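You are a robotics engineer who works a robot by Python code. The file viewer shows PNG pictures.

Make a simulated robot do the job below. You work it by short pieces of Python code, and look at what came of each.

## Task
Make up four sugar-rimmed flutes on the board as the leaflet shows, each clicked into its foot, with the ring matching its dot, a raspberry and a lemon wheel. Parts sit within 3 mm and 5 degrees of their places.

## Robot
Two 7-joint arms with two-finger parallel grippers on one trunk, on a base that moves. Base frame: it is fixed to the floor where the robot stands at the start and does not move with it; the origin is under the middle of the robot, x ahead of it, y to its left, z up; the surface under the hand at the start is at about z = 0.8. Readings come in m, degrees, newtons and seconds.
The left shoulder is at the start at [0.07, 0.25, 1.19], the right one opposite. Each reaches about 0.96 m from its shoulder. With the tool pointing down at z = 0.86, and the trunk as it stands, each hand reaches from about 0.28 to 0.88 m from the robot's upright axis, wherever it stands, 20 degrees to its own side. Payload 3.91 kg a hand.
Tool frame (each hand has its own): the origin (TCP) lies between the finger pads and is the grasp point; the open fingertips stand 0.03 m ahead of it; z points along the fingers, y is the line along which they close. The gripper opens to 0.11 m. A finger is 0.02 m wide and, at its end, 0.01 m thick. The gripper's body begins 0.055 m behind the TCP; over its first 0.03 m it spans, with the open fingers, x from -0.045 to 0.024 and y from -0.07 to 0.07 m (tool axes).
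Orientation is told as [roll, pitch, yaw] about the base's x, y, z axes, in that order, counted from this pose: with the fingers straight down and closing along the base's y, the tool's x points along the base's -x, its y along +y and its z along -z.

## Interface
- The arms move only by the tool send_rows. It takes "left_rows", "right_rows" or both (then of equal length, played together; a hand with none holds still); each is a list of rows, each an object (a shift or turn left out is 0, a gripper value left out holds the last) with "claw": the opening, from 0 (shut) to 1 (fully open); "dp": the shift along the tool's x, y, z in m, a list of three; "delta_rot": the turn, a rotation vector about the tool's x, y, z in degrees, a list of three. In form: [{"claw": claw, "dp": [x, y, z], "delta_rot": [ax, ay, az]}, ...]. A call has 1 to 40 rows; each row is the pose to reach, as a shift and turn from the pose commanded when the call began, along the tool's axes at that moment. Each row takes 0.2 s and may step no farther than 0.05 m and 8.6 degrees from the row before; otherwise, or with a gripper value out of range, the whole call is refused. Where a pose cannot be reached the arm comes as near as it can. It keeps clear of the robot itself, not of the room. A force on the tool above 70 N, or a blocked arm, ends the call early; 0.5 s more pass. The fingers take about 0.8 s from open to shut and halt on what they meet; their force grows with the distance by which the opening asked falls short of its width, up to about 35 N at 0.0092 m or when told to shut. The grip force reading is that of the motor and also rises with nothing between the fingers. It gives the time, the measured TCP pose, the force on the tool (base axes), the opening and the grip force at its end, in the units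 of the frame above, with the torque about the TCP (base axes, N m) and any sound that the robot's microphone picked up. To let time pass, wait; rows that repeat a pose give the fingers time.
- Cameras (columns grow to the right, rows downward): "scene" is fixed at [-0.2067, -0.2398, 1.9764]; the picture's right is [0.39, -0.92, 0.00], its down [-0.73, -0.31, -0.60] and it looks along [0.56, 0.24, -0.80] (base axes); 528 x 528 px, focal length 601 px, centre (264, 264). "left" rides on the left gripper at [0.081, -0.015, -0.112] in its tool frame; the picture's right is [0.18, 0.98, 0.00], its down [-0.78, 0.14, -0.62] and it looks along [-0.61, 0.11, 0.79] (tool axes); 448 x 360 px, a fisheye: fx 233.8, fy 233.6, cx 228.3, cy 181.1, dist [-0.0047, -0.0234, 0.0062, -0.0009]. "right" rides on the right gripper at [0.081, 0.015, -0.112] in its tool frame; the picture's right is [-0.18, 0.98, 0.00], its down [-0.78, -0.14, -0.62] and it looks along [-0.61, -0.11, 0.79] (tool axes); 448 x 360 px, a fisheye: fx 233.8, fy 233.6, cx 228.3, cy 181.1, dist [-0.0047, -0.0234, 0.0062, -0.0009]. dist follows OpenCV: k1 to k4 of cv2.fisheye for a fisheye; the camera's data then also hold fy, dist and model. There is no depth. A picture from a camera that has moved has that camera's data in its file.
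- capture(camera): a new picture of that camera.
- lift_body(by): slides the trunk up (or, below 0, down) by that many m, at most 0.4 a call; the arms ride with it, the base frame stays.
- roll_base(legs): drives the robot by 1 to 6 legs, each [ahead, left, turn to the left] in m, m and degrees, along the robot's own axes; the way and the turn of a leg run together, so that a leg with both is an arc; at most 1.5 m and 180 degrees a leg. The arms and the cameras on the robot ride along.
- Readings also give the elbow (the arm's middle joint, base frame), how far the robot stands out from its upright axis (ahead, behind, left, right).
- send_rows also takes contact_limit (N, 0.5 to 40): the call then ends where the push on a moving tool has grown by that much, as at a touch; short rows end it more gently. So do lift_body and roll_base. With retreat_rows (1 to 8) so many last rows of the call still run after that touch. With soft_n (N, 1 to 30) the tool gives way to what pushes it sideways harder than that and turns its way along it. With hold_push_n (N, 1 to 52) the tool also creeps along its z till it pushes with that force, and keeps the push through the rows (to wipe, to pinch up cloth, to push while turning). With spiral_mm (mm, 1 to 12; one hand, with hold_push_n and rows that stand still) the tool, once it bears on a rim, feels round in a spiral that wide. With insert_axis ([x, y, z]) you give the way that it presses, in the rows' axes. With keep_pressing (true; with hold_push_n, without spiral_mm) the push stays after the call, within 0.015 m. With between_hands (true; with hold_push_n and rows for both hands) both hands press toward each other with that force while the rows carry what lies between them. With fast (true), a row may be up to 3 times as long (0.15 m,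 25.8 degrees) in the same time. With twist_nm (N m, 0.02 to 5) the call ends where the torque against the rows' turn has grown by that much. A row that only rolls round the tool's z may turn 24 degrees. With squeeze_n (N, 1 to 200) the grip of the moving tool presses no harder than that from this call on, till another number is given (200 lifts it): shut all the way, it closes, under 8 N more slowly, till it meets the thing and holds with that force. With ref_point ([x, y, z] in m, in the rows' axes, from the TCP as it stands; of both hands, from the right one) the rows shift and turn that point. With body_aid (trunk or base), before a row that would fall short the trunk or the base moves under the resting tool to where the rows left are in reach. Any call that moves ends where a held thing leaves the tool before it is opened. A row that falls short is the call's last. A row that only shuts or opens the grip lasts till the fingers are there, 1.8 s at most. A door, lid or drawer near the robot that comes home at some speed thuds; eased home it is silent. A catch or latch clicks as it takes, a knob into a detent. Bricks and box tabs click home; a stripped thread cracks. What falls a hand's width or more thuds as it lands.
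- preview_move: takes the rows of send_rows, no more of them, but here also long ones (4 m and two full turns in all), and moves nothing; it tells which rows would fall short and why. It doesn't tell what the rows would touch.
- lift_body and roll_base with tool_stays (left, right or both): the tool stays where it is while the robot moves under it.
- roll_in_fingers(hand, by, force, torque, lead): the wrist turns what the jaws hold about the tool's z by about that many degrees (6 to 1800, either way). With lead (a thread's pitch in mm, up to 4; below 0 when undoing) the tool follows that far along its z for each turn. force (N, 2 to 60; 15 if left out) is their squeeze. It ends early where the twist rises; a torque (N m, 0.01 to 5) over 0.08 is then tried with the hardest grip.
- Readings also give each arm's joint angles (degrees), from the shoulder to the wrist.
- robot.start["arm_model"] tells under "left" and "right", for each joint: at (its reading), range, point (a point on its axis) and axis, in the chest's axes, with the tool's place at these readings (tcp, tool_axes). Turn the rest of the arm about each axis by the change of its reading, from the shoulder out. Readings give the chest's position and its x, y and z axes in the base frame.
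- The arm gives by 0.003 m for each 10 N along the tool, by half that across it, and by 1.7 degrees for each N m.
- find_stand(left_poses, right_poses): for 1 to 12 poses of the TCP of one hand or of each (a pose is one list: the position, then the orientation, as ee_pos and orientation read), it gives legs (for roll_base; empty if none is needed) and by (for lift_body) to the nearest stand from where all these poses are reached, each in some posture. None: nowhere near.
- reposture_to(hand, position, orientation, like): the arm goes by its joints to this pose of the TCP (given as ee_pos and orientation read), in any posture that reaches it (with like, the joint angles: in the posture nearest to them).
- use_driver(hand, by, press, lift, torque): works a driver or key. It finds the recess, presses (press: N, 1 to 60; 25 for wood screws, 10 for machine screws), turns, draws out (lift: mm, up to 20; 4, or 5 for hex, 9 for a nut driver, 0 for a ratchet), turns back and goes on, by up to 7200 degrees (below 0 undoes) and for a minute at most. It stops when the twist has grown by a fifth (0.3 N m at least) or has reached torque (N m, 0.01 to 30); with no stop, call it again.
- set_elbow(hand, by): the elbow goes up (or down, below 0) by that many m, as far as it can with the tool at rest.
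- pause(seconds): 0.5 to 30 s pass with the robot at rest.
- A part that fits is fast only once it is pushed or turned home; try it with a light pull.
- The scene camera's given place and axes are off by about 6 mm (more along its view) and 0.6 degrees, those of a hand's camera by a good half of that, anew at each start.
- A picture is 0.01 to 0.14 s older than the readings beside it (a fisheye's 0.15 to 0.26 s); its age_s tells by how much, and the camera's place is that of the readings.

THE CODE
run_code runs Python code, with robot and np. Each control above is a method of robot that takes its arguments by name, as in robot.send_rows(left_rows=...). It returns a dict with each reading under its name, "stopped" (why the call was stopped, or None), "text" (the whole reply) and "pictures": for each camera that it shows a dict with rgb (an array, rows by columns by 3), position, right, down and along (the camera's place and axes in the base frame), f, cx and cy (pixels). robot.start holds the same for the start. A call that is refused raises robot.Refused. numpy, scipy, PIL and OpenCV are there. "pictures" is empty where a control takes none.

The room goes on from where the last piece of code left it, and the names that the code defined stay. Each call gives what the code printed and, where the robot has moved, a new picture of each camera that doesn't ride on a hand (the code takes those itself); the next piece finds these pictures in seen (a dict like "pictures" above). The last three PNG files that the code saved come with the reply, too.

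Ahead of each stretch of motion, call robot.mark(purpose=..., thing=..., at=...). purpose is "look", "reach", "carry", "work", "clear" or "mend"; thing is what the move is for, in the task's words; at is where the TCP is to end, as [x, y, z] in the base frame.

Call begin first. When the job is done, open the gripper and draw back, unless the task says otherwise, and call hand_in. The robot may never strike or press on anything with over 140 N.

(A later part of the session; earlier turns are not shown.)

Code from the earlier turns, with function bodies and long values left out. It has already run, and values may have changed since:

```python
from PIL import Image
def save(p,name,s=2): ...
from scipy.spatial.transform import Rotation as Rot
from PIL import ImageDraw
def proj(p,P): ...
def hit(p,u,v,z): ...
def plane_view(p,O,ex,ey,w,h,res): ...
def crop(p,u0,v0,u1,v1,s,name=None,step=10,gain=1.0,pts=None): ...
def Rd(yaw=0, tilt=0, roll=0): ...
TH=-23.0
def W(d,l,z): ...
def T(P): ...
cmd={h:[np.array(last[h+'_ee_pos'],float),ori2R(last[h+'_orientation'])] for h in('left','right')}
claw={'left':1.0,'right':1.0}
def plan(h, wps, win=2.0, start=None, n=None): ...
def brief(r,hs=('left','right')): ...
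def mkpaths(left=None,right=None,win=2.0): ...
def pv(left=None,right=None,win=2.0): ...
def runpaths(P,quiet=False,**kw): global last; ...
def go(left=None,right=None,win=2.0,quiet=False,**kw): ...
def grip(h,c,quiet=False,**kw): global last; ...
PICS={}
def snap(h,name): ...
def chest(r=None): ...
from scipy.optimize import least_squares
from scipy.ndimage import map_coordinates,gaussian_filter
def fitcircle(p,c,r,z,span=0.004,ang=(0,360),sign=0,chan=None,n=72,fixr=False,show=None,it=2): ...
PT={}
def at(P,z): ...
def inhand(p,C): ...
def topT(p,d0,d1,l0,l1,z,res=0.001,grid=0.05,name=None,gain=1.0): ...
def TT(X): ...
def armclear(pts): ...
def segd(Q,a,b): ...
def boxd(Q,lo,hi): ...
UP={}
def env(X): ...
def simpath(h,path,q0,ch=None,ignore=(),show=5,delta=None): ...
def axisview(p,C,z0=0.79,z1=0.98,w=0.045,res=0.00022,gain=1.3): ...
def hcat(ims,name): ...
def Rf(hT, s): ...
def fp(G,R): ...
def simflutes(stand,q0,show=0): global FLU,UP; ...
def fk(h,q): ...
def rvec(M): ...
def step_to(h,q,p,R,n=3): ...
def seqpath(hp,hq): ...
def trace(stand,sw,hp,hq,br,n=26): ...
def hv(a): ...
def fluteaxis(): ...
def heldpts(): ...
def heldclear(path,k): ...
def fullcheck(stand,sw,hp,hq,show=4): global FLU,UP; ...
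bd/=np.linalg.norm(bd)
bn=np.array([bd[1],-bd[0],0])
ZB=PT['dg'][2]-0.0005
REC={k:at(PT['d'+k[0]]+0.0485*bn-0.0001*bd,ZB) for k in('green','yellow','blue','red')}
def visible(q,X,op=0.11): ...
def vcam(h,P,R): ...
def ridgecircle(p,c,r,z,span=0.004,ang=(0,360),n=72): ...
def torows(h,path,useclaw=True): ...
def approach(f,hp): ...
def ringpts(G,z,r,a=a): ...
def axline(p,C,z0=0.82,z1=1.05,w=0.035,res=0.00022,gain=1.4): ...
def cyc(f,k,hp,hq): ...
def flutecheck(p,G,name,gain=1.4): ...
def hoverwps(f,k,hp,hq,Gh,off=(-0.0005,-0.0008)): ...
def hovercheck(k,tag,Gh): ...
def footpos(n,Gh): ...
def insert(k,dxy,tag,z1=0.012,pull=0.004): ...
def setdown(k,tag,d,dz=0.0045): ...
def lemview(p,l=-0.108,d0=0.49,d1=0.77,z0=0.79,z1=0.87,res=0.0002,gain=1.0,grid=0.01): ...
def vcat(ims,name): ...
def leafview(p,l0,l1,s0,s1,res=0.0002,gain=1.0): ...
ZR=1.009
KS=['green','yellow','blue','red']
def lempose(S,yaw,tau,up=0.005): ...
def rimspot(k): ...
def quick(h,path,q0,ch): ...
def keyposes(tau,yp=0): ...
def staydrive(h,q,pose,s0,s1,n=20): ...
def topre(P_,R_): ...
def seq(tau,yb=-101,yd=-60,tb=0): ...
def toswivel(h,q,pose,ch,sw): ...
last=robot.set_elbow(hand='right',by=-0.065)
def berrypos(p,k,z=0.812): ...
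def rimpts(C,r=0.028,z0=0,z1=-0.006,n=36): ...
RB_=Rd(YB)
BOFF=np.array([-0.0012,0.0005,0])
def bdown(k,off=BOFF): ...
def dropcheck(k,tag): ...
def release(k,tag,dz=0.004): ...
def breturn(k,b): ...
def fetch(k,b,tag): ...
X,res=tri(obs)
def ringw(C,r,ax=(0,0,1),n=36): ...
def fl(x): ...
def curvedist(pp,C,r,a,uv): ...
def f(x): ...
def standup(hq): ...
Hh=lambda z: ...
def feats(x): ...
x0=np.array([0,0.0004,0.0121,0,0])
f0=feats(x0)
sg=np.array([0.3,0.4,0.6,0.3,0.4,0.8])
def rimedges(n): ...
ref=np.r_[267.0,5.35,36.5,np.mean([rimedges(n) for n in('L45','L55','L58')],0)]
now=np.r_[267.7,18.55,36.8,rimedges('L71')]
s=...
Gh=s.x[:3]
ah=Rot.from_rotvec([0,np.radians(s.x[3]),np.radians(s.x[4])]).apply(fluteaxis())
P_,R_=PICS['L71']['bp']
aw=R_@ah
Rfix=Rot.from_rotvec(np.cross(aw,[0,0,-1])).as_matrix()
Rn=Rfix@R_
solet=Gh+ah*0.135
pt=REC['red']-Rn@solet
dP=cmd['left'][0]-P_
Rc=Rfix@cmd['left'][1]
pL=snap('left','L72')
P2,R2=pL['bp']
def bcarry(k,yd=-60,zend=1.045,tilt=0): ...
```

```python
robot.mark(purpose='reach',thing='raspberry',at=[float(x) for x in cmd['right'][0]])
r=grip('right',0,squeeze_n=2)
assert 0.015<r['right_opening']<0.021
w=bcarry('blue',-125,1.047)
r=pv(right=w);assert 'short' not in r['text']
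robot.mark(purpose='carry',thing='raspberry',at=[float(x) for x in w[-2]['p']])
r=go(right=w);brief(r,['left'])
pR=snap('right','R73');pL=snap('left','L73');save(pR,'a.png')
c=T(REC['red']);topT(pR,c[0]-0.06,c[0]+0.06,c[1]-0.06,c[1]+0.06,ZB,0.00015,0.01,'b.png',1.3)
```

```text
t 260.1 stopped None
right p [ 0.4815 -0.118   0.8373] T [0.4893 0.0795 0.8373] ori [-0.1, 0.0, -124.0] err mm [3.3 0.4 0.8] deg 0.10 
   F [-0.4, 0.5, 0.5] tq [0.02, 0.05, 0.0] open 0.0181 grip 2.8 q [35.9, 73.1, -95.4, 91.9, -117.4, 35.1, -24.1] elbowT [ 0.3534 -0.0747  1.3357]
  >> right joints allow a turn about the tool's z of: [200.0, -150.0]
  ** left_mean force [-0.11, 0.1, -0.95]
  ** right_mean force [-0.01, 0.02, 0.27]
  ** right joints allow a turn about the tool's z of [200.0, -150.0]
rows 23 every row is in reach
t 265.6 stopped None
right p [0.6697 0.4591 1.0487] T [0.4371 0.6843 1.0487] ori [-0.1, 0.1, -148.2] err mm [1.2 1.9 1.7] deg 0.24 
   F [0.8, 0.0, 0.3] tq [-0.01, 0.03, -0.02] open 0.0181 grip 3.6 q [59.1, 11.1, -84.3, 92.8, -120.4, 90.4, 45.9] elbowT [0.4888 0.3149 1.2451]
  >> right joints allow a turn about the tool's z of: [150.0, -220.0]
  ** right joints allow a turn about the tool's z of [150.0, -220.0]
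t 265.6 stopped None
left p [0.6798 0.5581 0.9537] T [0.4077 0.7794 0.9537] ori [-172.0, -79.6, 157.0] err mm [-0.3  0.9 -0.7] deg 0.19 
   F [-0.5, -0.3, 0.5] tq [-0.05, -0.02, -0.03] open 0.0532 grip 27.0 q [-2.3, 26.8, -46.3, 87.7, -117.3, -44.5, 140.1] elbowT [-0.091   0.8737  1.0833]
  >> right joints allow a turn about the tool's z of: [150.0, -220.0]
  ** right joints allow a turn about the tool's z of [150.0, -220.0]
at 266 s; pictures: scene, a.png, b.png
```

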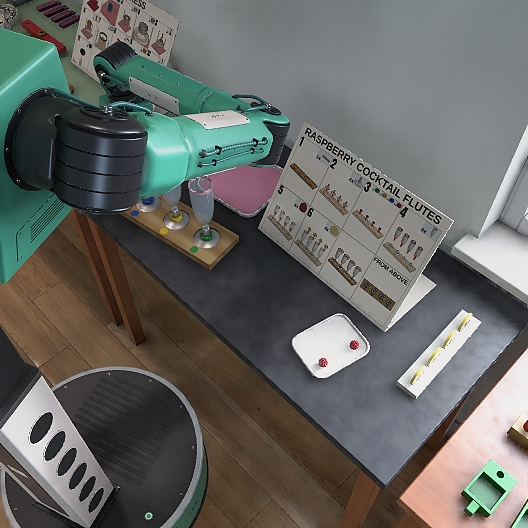

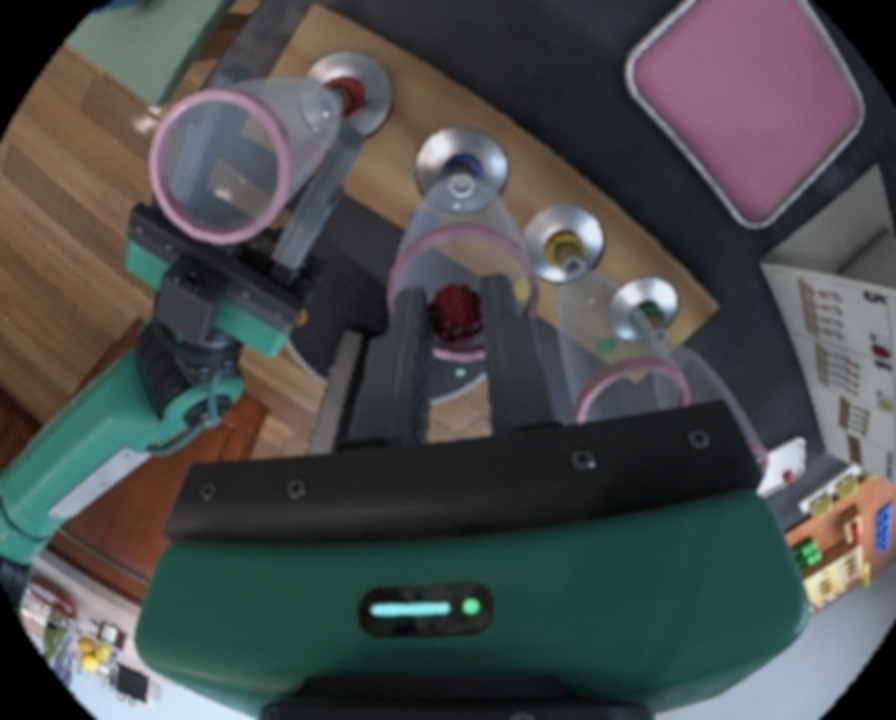

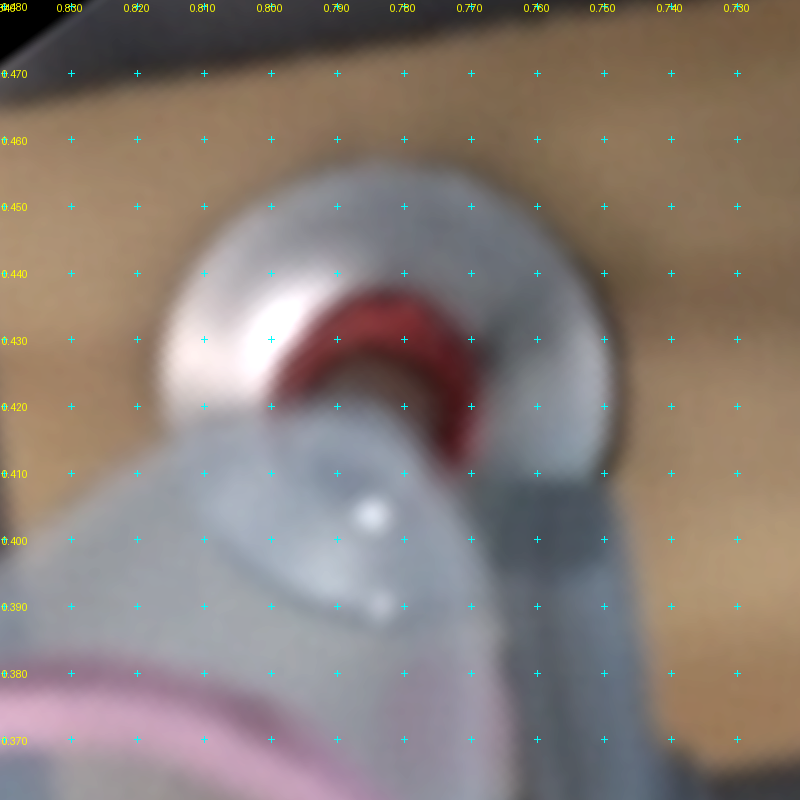

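```python
pR=PICS['R73']
for k in KS:
    v=pR['position']-REC[k];a0=np.degrees(np.arctan2(v[1],v[0]))
    C,rr,res=fitcircle(pR,REC[k],0.033,ZB+(0.003 if k=='red' else -0.0014),0.003,sign=-1,ang=(a0-100,a0+100),fixr=False);print(k,'foot',np.round(T(C-REC[k])*1000,1),round(rr,4),round(res,5))
    try:
        C,rr,res=ridgecircle(pR,REC[k],0.0345,ZB,0.003,ang=(a0-100,a0+100));print('   dark ring',np.round(T(C-REC[k])*1000,1),round(rr,4),round(res,5))
    except Exception as e: print(e)
def boardview(p,b0=-0.05,b1=0.37,n0=-0.07,n1=0.06,res=0.0003,gain=1.3,z=ZB):
    O=at(REC['green'],z)+b1*bd+n1*bn;im=plane_view(p,O,-bd,-bn,int((b1-b0)/res),int((n1-n0)/res),res);im=Image.fromarray(np.clip(im*gain,0,255).astype(np.uint8));d=ImageDraw.Draw(im)
    for k in KS:
        for x in ringw(at(REC[k],z),0.035,n=24): u,v=(O-x)@bd/res,(O-x)@bn/res;d.ellipse([u-1,v-1,u+1,v+1],fill=(0,255,0))
    for b in np.arange(-0.05,0.37,0.01):
        for n in(0.045,-0.06): u,v=(b1-b)/res,(n1-n)/res;d.ellipse([u-1,v-1,u+1,v+1],fill=(0,255,255))
    for n in np.arange(-0.06,0.05,0.01): u,v=(b1-0.36)/res,(n1-n)/res;d.ellipse([u-1,v-1,u+1,v+1],fill=(0,255,255))
    return im
vcat([boardview(pR,0.15,res=0.00016),boardview(PICS['L68'],0.15,res=0.00016,gain=1.0)],'a.png')
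```

```text
green foot [ 0.  -1.9 -1.4] 0.0332 0.00023
   dark ring [ 0.3 -0.4  0. ] 0.0351 0.00015
yellow foot [-0.5 -0.  -1.4] 0.0337 0.0002
   dark ring [-0.2  0.7  0. ] 0.0355 8e-05
blue foot [ 0.4  0.4 -1.4] 0.0331 0.00039
   dark ring [1.  0.8 0. ] 0.0346 0.00025
red foot [2.2 2.  3. ] 0.0333 0.00014
   dark ring [1.4 2.4 0. ] 0.0355 9e-05
at 266 s; pictures: a.png
```

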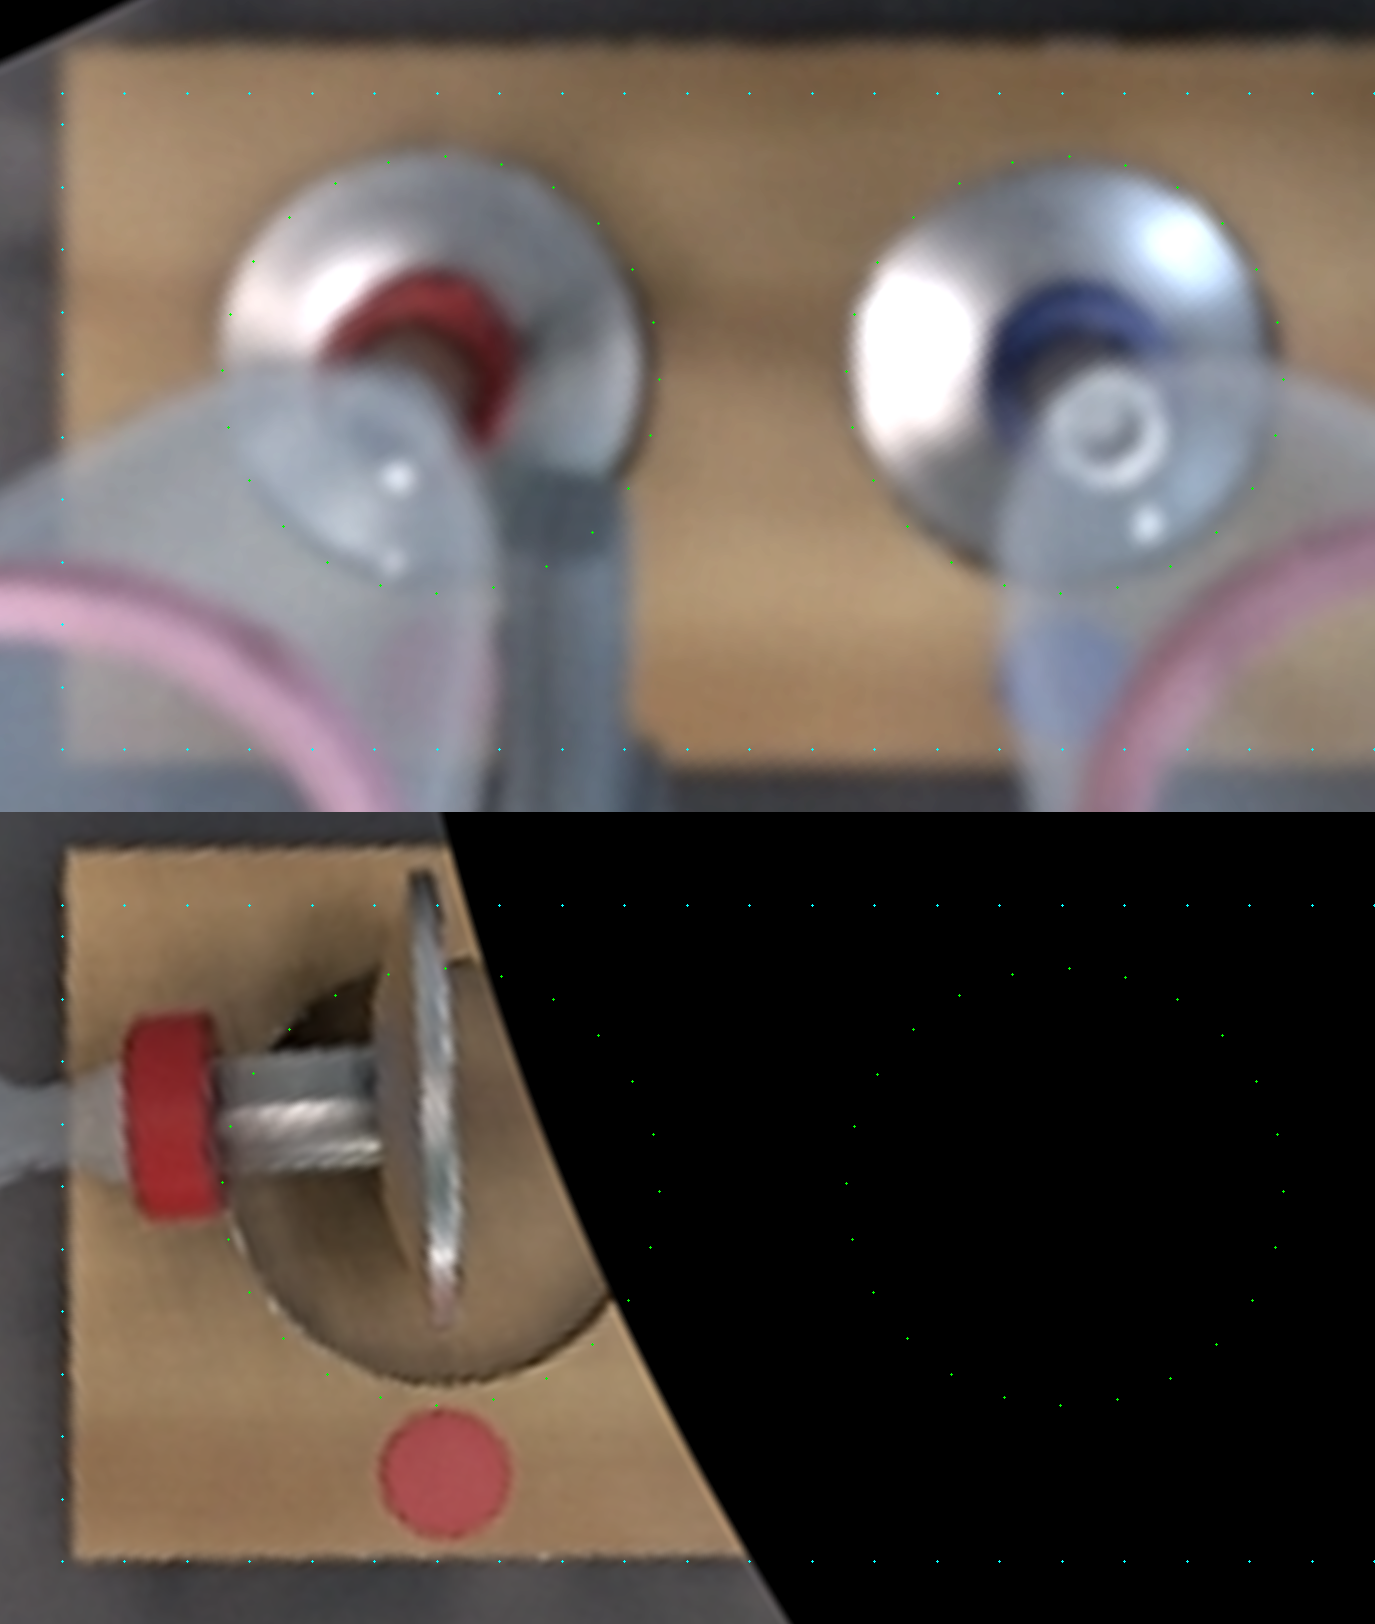

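```python
sh=-0.0021*bn-0.0005*bd;c=cmd['left'][0]+sh;Rc=cmd['left'][1]
r=runpaths({'left':[(c+[0,0,z],Rc,claw['left']) for z in(0.002,0.002,0,-0.002,-0.004,-0.0055,-0.0055)]},contact_limit=5)
pL=snap('left','L74');P2,R2=pL['bp'];print('sole',np.round((P2+R2@solet-REC['red'])*1000,1),'axis',R2@ah)
pR=snap('right','R74');vcat([boardview(PICS['R73'],0.15,res=0.00016),boardview(pR,0.15,res=0.00016)],'a.png')
```

```text
t 267.6 stopped stopped in row 7 (left hand): the force on the tool changed by as much as was asked; the commanded pose now lies on the row's line, as far along as the tool got
left p [0.6786 0.5603 0.949 ] T [0.4057 0.7809 0.949 ] ori [-171.9, -79.7, 157.0] err mm [0.7 3.1 0.1] deg 0.20 
   F [-0.1, -0.4, -0.2] tq [-0.07, -0.02, -0.01] open 0.0532 grip 26.4 q [-2.2, 26.8, -46.7, 86.9, -117.5, -45.2, 140.6] elbowT [-0.0905  0.8716  1.0861]
  >> left joints allow a turn about the tool's z of: [340.0, -30.0]
  >> stopped in row 7 (left hand): the force on the tool changed by as much as was asked; the commanded pose now lies on the row's line, as far along as the tool got
  ** left joints allow a turn about the tool's z of [340.0, -30.0]
  ** stopped in row 7 (left hand) the force on the tool changed by as much as was asked; the commanded pose now lies on the row's line, as far along as the tool got
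sole [-2.   2.2 -0.3] axis [ 0.0015 -0.0105 -0.9999]
at 268 s; pictures: scene, a.png
```

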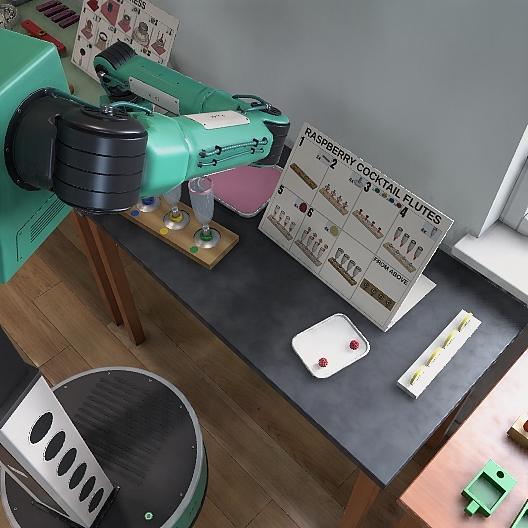

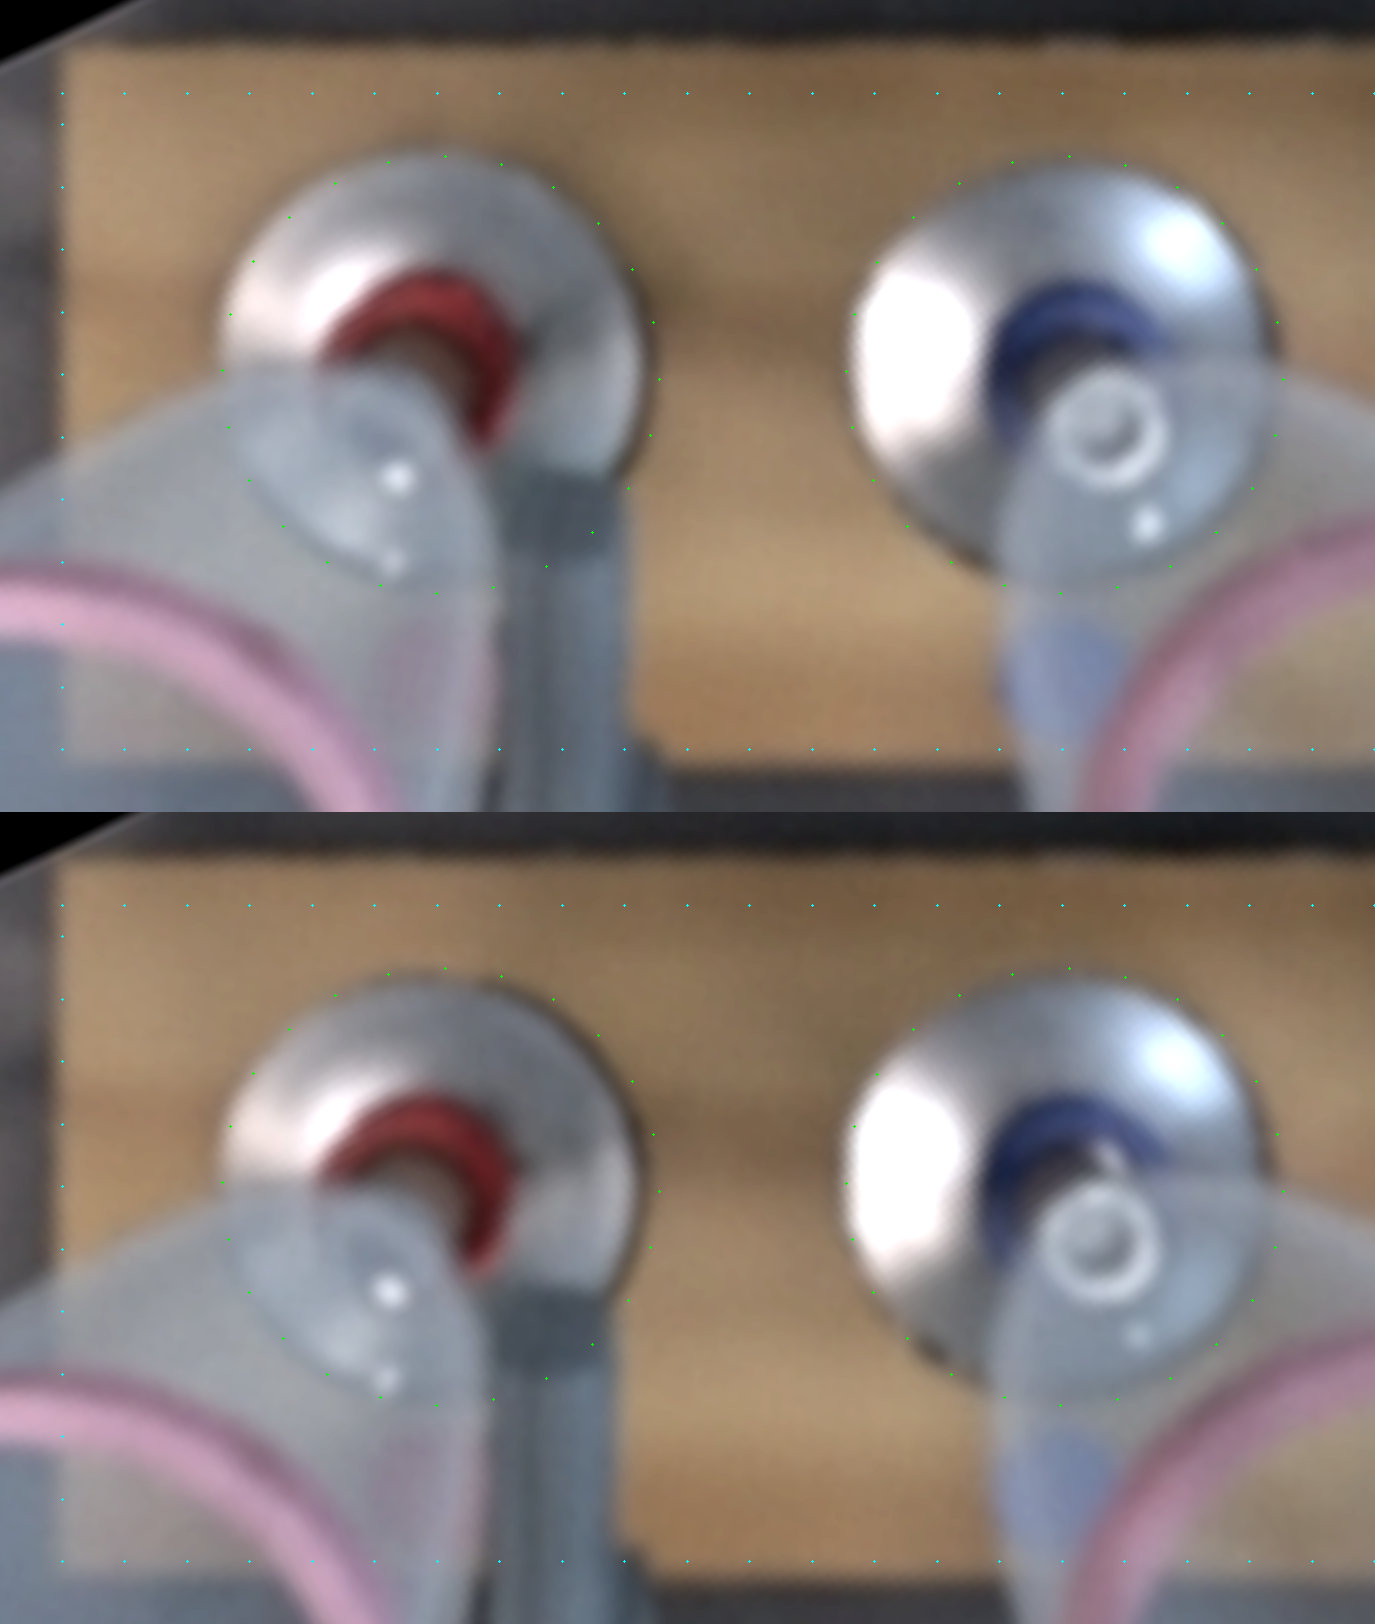

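```python
def release(k,tag,zt=1.0445):
    p=PICS['R'+tag];d=at(REC[k],zt)-p['bp'][0];c=cmd['right'][0]+0.8*d;R_=cmd['right'][1]
    robot.mark(purpose='carry',thing='raspberry',at=[float(x) for x in c])
    r=runpaths({'right':[(c,R_,claw['right']),(c,R_,0.0245/0.11)]})
    ims=[]
    for i in range(3):
        pL=snap('left','Lr%d'%i+tag);ims.append(Image.fromarray(pL['rgb'][:220]))
    vcat(ims,'b.png');pR=snap('right','Rr'+tag);save(pR,'a.png')
release('blue','74')
```

```text
t 268.3 stopped None
right p [0.6683 0.4584 1.0448] T [0.4361 0.6831 1.0448] ori [-0.1, 0.0, -148.2] err mm [0.7 3.3 0.6] deg 0.22 
   F [-0.5, -0.3, -0.4] tq [-0.02, -0.01, -0.01] open 0.0241 grip 0.1 q [58.9, 11.4, -84.5, 92.9, -120.5, 90.2, 45.8] elbowT [0.4861 0.3133 1.243 ]
  >> right joints allow a turn about the tool's z of: [150.0, -220.0]
  >> heard: thud
  ** right joints allow a turn about the tool's z of [150.0, -220.0]
  ** heard thud
at 269 s; pictures: scene, b.png, a.png
```

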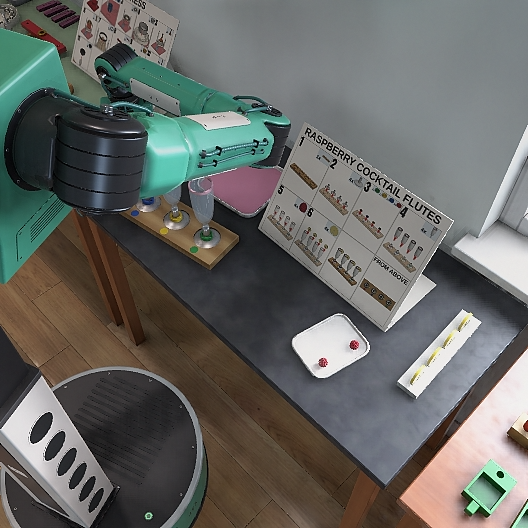

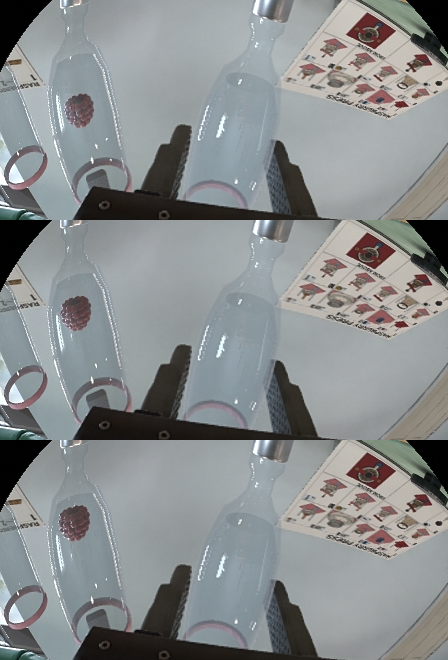

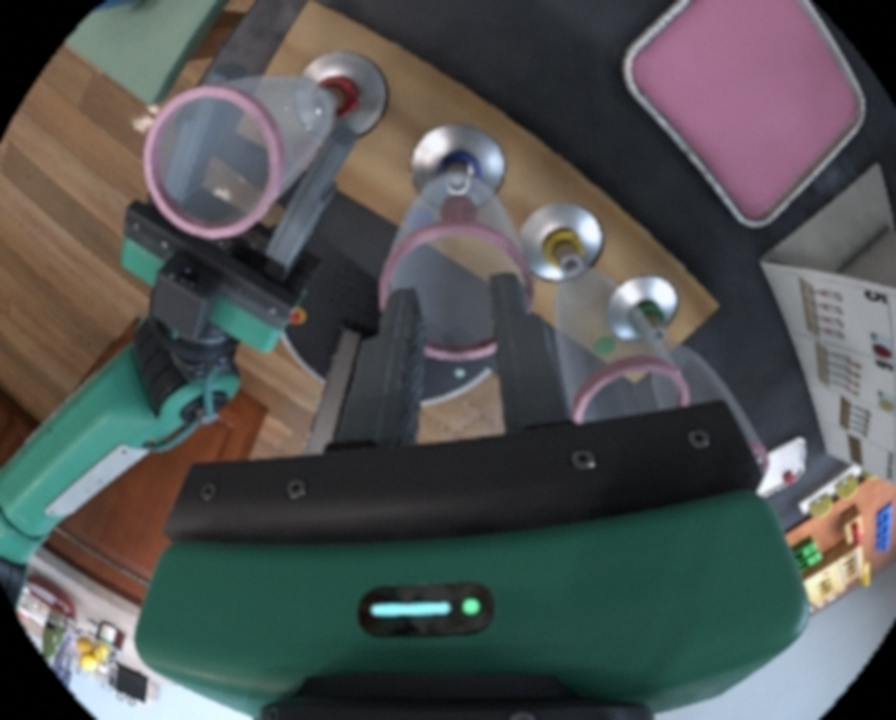

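```python
ims=[crop(snap('left','Lw0'),20,0,160,215,3,step=0)]
for i in range(3):
    last=robot.pause(seconds=0.5);print(last['time_s'],last.get('heard'))
    ims.append(crop(snap('left','Lw%d'%(i+1)),20,0,160,215,3,step=0))
hcat(ims,'a.png')
```

```text
269.2 None
269.7 None
270.2 None
at 270 s; pictures: scene, a.png
```

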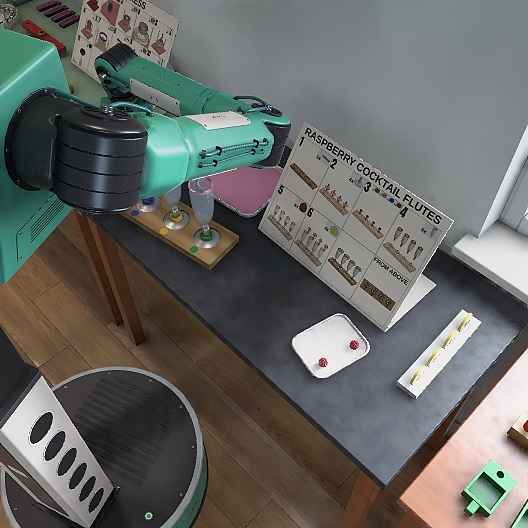

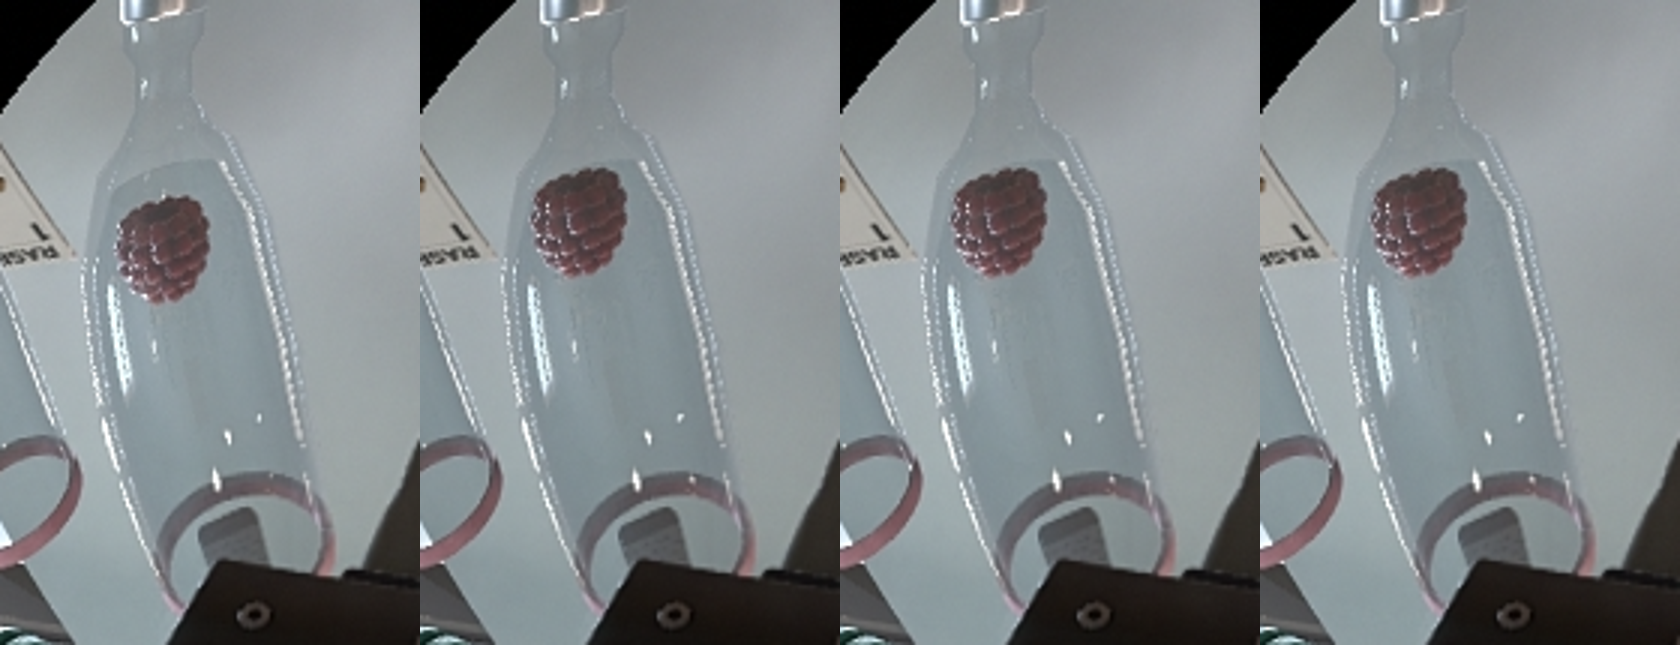

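```python
p=PICS['L68'];CUP=X.copy();CUP[:2]=W(0.394,1.014,0)[:2]
for z in(0.810,0.813,0.82,0.83):
    # the berry's far outline: centre is one radius (about 7.5 px) from the edge points
    print(z,np.round(T(hit(p,191.3,176.5,z)-CUP)*1000,1))
pS=PICS['Sd58']
print('sieve',T(hit(pS,42.3,129.3,0.825)),'disc',T(hit(p,116,140.5,0.81)))
topT(PICS['L18'],0.28,0.60,0.90,1.2,0.80,0.0004,0.02,'a.png',1.2)
UP['red']=1.010
_env0=env
def env(X):
    D=_env0(X);Q=TT(X);D['gtable']=boxd(Q,[0.31,0.92,0.5],[0.87,2,0.80])
    D['sieve']=np.maximum(segd(Q,[0.40,1.115,0.7],[0.40,1.115,0.9])-0.04,Q[:,2]-0.835);D['disc']=np.maximum(segd(Q,[0.52,1.03,0.7],[0.52,1.03,0.9])-0.03,Q[:,2]-0.82)
    D['post']=segd(Q,[0.54,1.24,0.8],[0.54,1.24,0.93])-0.035;D['press']=boxd(Q,[0.35,1.30,0.8],[0.65,1.7,1.1])
    if CUPON: D['cup']=np.maximum(segd(Q,[0.394,1.014,0.7],[0.394,1.014,0.9])-0.023,Q[:,2]-0.848)
    return D
CUPON=True
p=snap('left','L75');cmd['left']=[p['bp'][0].copy(),p['bp'][1].copy()]
for hc,nd in((20,28),(30,28),(10,28)):
    Rcup=Rd(TH+hc,90-nd,180);Gc=at(CUP,0.827);pc=Gc-0.015*Rcup[:,2]
    wl=[dict(p=cmd['left'][0]-0.06*hv(8),v=0.022),dict(p=W(0.32,0.88,0.99),R=Rd(TH+12,88,50)),dict(p=W(0.33,0.97,0.95),R=Rd(TH+hc,70,140)),dict(p=pc-0.03*Rcup[:,2]+[0,0,0.06],R=Rcup),dict(t=1.2)]
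    sv=claw['left'];claw['left']=0.072/0.11;P=mkpaths(left=wl+[dict(p=pc)]);claw['left']=sv
    simpath('left',P['left'][3:],last['left_joint angles'],show=7)
    q=vcam('left',wl[3]['p'],Rcup);print(T(q['position']),visible(q,np.array([CUP,at(CUP,0.8)])))
```

```text
0.81 [ -4.3   5.2 -37.6]
0.813 [ -4.2   3.1 -34.6]
0.82 [ -3.9  -1.8 -27.6]
0.83 [ -3.6  -8.7 -17.6]
sieve [0.3921 1.1185 0.825 ] disc [0.5213 1.0239 0.81  ]
left rows 29 margin (5, 'j5', 25) end q [  -6.   18.   -4.   77. -156.    8.   -5.] swivel 33  clear: ['finger-gtable 0.011@28', 'finger-sieve 0.012@28', 'finger-cup 0.013@28', 'finger-up_red 0.018@2', 'body-gtable 0.020@28', 'body-cup 0.033@28', 'finger-up_blue 0.046@0']
[0.2926 0.9926 1.0313] (array([ True,  True]), array([[221.2871, 158.946 ],
       [215.4208, 179.7241]]))
left rows 29 margin (34, 'j7', 0) end q [  8.  40. -50.  78. -48. -35. -72.] swivel 74  clear: ['finger-gtable 0.011@28', 'finger-cup 0.013@28', 'finger-sieve 0.014@28', 'finger-up_red 0.018@2', 'body-gtable 0.020@28', 'body-cup 0.033@28', 'finger-up_blue 0.046@0']
[0.2979 0.9753 1.0313] (array([ True,  True]), array([[221.2871, 158.946 ],
       [215.4208, 179.7241]]))
left rows 29 margin (15, 'j5', 25) end q [  -2.   33.  -22.   75. -146.    1.   -1.] swivel 59  clear: ['finger-gtable 0.011@28', 'finger-sieve 0.013@28', 'finger-cup 0.013@28', 'finger-up_red 0.017@2', 'body-gtable 0.020@28', 'body-cup 0.033@28', 'body-sieve 0.046@28']
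[0.2904 1.0105 1.0313] (array([ True,  True]), array([[221.2871, 158.946 ],
       [215.4208, 179.7241]]))
at 270 s; pictures: a.png
```

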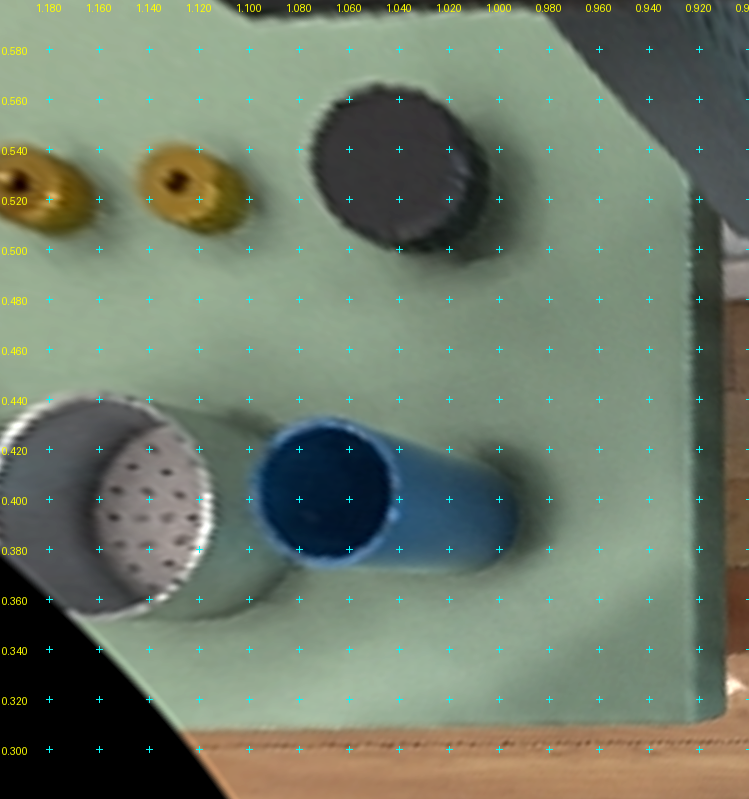

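```python
def cupplan(hc,nd,hpour=None,ang=118):
    hpour=hc if hpour is None else hpour
    Rcup=Rd(TH+hc,90-nd,0);Gc=at(CUP,0.828);pc=Gc-0.014*Rcup[:,2]
    go_=[dict(p=cmd['left'][0]-0.062*hv(8),v=0.022),dict(p=W(0.31,0.88,0.95),R=Rd(TH+(8+hc)/2,90-nd*0.4)),dict(p=pc-0.062*hv(hc)+[0,0,0.035],R=Rcup),dict(p=pc-0.04*hv(hc)+[0,0,0.008],v=0.02),dict(p=pc,v=0.012),dict(t=1.2)]
    Ry=Rot.from_euler('z',hpour-hc,degrees=True).as_matrix();right=hv(hpour-90)
    lipT=Rcup.T@(CUP+0.023*hv(hc-90)-pc)
    def pose(a,lip):
        R=Rot.from_rotvec(np.radians(a)*hv(hpour)).as_matrix()@Ry@Rcup;return dict(p=lip-R@lipT,R=R)
    mouth=at(REC['red'],ZR)
    pour=[dict(p=pc+[0,0,0.04],v=0.015),pose(5,mouth-0.11*right+[0,0,0.01]),pose(45,mouth-0.035*right+[0,0,0.035]),pose(80,mouth-0.014*right+[0,0,0.018]),dict(pose(ang,mouth-0.008*right+[0,0,0.012]),w=4)]
    return go_,pour,pc,Rcup,pose,lipT
for hc,nd,hpo in((-25,20,-25),(-15,20,-15),(-15,20,5),(-5,15,5),(-25,25,0),(20,20,20),(25,25,10),(-35,25,-10)):
    g_,po,pc,Rcup,pose,lipT=cupplan(hc,nd,hpo)
    sv=claw['left'];claw['left']=0.066/0.11;CUPON=True;P1=plan('left',g_);claw['left']=0.044/0.11;P2=plan('left',po,start=[pc,Rcup]);claw['left']=sv
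    q1=quick('left',P1,last['left_joint angles'],chest());q2=quick('left',P2,q1[-1],chest());qs=np.vstack([q1,q2])
    print((hc,nd,hpo),'min|j6| %.0f %.0f'%(abs(q1[:,5]).min(),abs(q2[:,5]).min()),'step %.0f'%abs(np.diff(qs,axis=0)).max())
    simpath('left',P1[3:],q1[2],show=4);CUPON=False;simpath('left',P2,q1[-1],show=4)
CUPON=True
```

```text
(-25, 20, -25) min|j6| 31 0 step 14
left rows 16 margin (-39, 'j7', 15) end q [  31.   46.  -84.   51. -156.  -44.  211.] swivel 114  clear: ['finger-sieve 0.003@14', 'finger-cup 0.010@12', 'body-sieve 0.012@14', 'finger-gtable 0.013@14']
left rows 29 margin (-63, 'j5', 28) end q [ -15.   10.   -8.  103. -227.  -22.  119.] swivel 13  clear: ['finger-up_red -0.004@22', 'body-sieve 0.012@0', 'finger-sieve 0.014@0', 'finger-gtable 0.017@0']
(-15, 20, -15) min|j6| 29 1 step 13
left rows 15 margin (-29, 'j7', 14) end q [  26.   48.  -77.   58. -145.  -35.  201.] swivel 109  clear: ['finger-sieve 0.008@12', 'finger-cup 0.010@11', 'finger-gtable 0.013@13', 'finger-up_red 0.020@0']
left rows 28 margin (-60, 'j5', 27) end q [ -18.    2.   -6.  105. -224.  -17.  108.] swivel 0  clear: ['finger-up_red -0.004@22', 'finger-gtable 0.017@0', 'finger-sieve 0.019@0', 'body-sieve 0.024@0']
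(-15, 20, 5) min|j6| 29 0 step 31
left rows 15 margin (-29, 'j7', 14) end q [  26.   48.  -77.   58. -145.  -35.  201.] swivel 109  clear: ['finger-sieve 0.008@12', 'finger-cup 0.010@11', 'finger-gtable 0.013@13', 'finger-up_red 0.020@0']
left rows 28 margin (-61, 'j5', 27) end q [ -20.  -23.    5.  104. -225.  -20.   89.] swivel -39  clear: ['finger-up_red -0.004@22', 'finger-gtable 0.017@0', 'finger-sieve 0.019@0', 'body-sieve 0.024@0']
(-5, 15, 5) min|j6| 32 0 step 29
left rows 15 margin (-17, 'j7', 13) end q [  18.   45.  -66.   60. -134.  -35.  189.] swivel 100  clear: ['finger-cup 0.010@11', 'finger-sieve 0.011@13', 'finger-gtable 0.014@13', 'finger-up_red 0.018@0']
left rows 28 margin (-38, 'j5', 27) end q [ -21.  -10.   -3.  106. -202.  -11.   74.] swivel -21  clear: ['finger-up_red -0.003@21', 'finger-gtable 0.018@0', 'finger-sieve 0.022@0', 'body-gtable 0.026@0']
(-25, 25, 0) min|j6| 27 1 step 29
left rows 16 margin (-41, 'j7', 13) end q [  34.   48.  -87.   55. -157.  -38.  213.] swivel 116  clear: ['finger-sieve 0.003@11', 'finger-cup 0.010@13', 'body-sieve 0.011@14', 'finger-gtable 0.012@14']
left rows 28 margin (-88, 'j5', 20) end q [ -17.  -35.   19.  103. -247.  -34.  104.] swivel -55  clear: ['finger-up_red -0.005@23', 'body-sieve 0.013@0', 'finger-sieve 0.014@0', 'finger-gtable 0.016@0']
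(20, 20, 20) min|j6| 19 17 step 12
left rows 14 margin (33, 'j7', 0) end q [  0.  34. -32.  73. -90. -19. 131.] swivel 63  clear: ['finger-cup 0.010@10', 'finger-gtable 0.013@12', 'finger-sieve 0.014@12', 'finger-up_red 0.018@0']
left rows 28 margin (27, 'j4', 11) end q [ 14.  29. -68. 102. -77. -84. -15.] swivel 45  clear: ['finger-up_red -0.004@22', 'finger-gtable 0.017@0', 'finger-sieve 0.025@0', 'body-up_blue 0.026@27']
(25, 25, 10) min|j6| 19 20 step 12
left rows 14 margin (34, 'j7', 0) end q [ -1.  31. -28.  76. -62. -19. 101.] swivel 56  clear: ['finger-cup 0.010@10', 'finger-gtable 0.012@12', 'finger-sieve 0.015@12', 'finger-up_red 0.018@0']
left rows 28 margin (27, 'j4', 11) end q [ 19.  33. -76. 101. -76. -84.  -9.] swivel 55  clear: ['finger-up_red -0.005@23', 'finger-gtable 0.016@0', 'body-up_red 0.023@27', 'finger-sieve 0.024@0']
(-35, 25, -10) min|j6| 29 4 step 23
left rows 17 margin (-47, 'j7', 16) end q [  38.   45.  -92.   47. -166.  -48.  219.] swivel 119  clear: ['finger-sieve -0.004@11', 'body-sieve 0.000@15', 'finger-cup 0.010@14', 'finger-gtable 0.012@15']
left rows 28 margin (-98, 'j5', 20) end q [ -17.  -25.   13.  103. -250.  -33.  116.] swivel -38  clear: ['finger-up_red -0.005@23', 'body-sieve 0.004@0', 'finger-sieve 0.007@0', 'finger-gtable 0.016@0']
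at 270 s; pictures: none, as the robot has not moved
```

```python
robot.mark(purpose='clear',thing='flute',at=[float(x) for x in cmd['left'][0]-0.062*hv(8)])
r=grip('left',0.072)
p=snap('left','L76');cmd['left']=[p['bp'][0].copy(),p['bp'][1].copy()]
g_,po,pc,Rcup,pose,lipT=cupplan(25,22,12);g_[2]['c']=0.066
def breturn(k,b):
    B=PT[b];y0=np.degrees(np.arctan2(-cmd['right'][1][1,0],-cmd['right'][1][0,0]))-TH
    w=[dict(p=at(cmd['right'][0],1.06),v=0.01),dict(p=at(cmd['right'][0],1.088),v=0.025)]
    return w+[dict(p=W(0.49,0.385,1.09),R=Rd(TH+(y0-101)/2),c=0.029),dict(p=W(T(B)[0]+0.005,T(B)[1]+0.12,0.98),R=Rd(TH-101*0.8+y0*0.2)),dict(p=at(B+BOFF,0.895),R=RB_)]+[dict(x,c=0.029) for x in bdown(b)]
pR=snap('right','R76');cmd['right'][0]=pR['bp'][0].copy()
wr=breturn('blue','b3')
P=mkpaths(left=g_,right=wr);simpath('left',P['left'][3:],last['left_joint angles'],show=6);simpath('right',P['right'],last['right_joint angles'],show=4)
r=pv(left=g_,right=wr);assert 'short' not in r['text']
robot.mark(purpose='mend',thing='cup that holds the lost raspberry',at=[float(x) for x in pc])
r=runpaths(P)
pL=snap('left','L77');pR=snap('right','R77');save(pL,'a.png');print('cup in hand',inhand(pL,at(CUP,0.828)),'berry',inhand(pR,berrypos(pR,'b3')[0]))
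crop(pR,150,70,330,230,4,'b.png',pts=proj(pR,PT['b3']))
crop(pL,160,90,310,215,6,'c.png',pts=proj(pL,np.vstack([ringw(CUP,0.023),ringw(at(CUP,0.8),0.02)])))
```

```text
t 271.4 stopped None
left p [0.6777 0.5589 0.9497] T [0.4054 0.7793 0.9497] ori [-171.8, -79.7, 156.9] err mm [-1.2 -1.1  0.9] deg 0.31 
   F [0.1, 0.4, 0.2] tq [0.0, -0.03, 0.02] open 0.0722 grip 0.1 q [-2.1, 26.6, -46.8, 86.9, -117.5, -45.1, 140.4] elbowT [-0.0892  0.8711  1.0824]
  >> left joints allow a turn about the tool's z of: [340.0, -30.0]
  ** left_mean force [0.17, 0.03, 0.17]
  ** right_mean force [-0.28, -0.04, -0.18]
  ** left joints allow a turn about the tool's z of [340.0, -30.0]
left rows 23 margin (32, 'j7', 0) end q [ -2.  30. -28.  75. -75. -20. 113.] swivel 56  clear: ['finger-cup 0.010@20', 'finger-up_red 0.011@0', 'finger-gtable 0.013@21', 'finger-sieve 0.015@21', 'finger-up_blue 0.029@0', 'cam-gtable 0.031@21']
right rows 26 margin (21, 'j6', 3) end q [  36.   74.  -95.   86. -107.   32.  -37.] swivel 133  clear: ['finger-table 0.007@25', 'finger-up_blue 0.007@0', 'finger-up_red 0.043@0', 'finger-up_yellow 0.044@3']
rows 26 every row is in reach
t 277.5 stopped None
left p [0.7461 0.7784 0.8327] T [0.3826 1.008  0.8327] ori [0.3, -68.1, 1.5] err mm [ 0.2 -0.6 -0.5] deg 0.27 
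   F [-0.2, -0.1, 0.0] tq [-0.01, 0.0, -0.02] open 0.0664 grip 0.1 q [-1.7, 30.8, -27.9, 74.9, -75.4, -20.0, 114.4] elbowT [-0.093   0.9013  1.0978]
right p [ 0.4764 -0.165   0.8349] T [0.503  0.0343 0.8349] ori [-0.2, 0.0, -124.2] err mm [-1.3  0.4 -1.6] deg 0.28 
   F [-0.5, 0.2, 0.8] tq [0.0, 0.03, 0.0] open 0.0283 grip 0.1 q [35.3, 74.6, -95.1, 86.0, -107.1, 31.9, -36.4] elbowT [ 0.3488 -0.0856  1.3427]
  >> left joints allow a turn about the tool's z of: [310.0, -260.0]
  >> right joints allow a turn about the tool's z of: [210.0, -140.0]
  ** left joints allow a turn about the tool's z of [310.0, -260.0]
  ** right joints allow a turn about the tool's z of [210.0, -140.0]
cup in hand [-0.0011  0.0007  0.0139] berry [0.0018 0.0023 0.023 ]
at 277 s; pictures: scene, a.png, b.png, c.png
```

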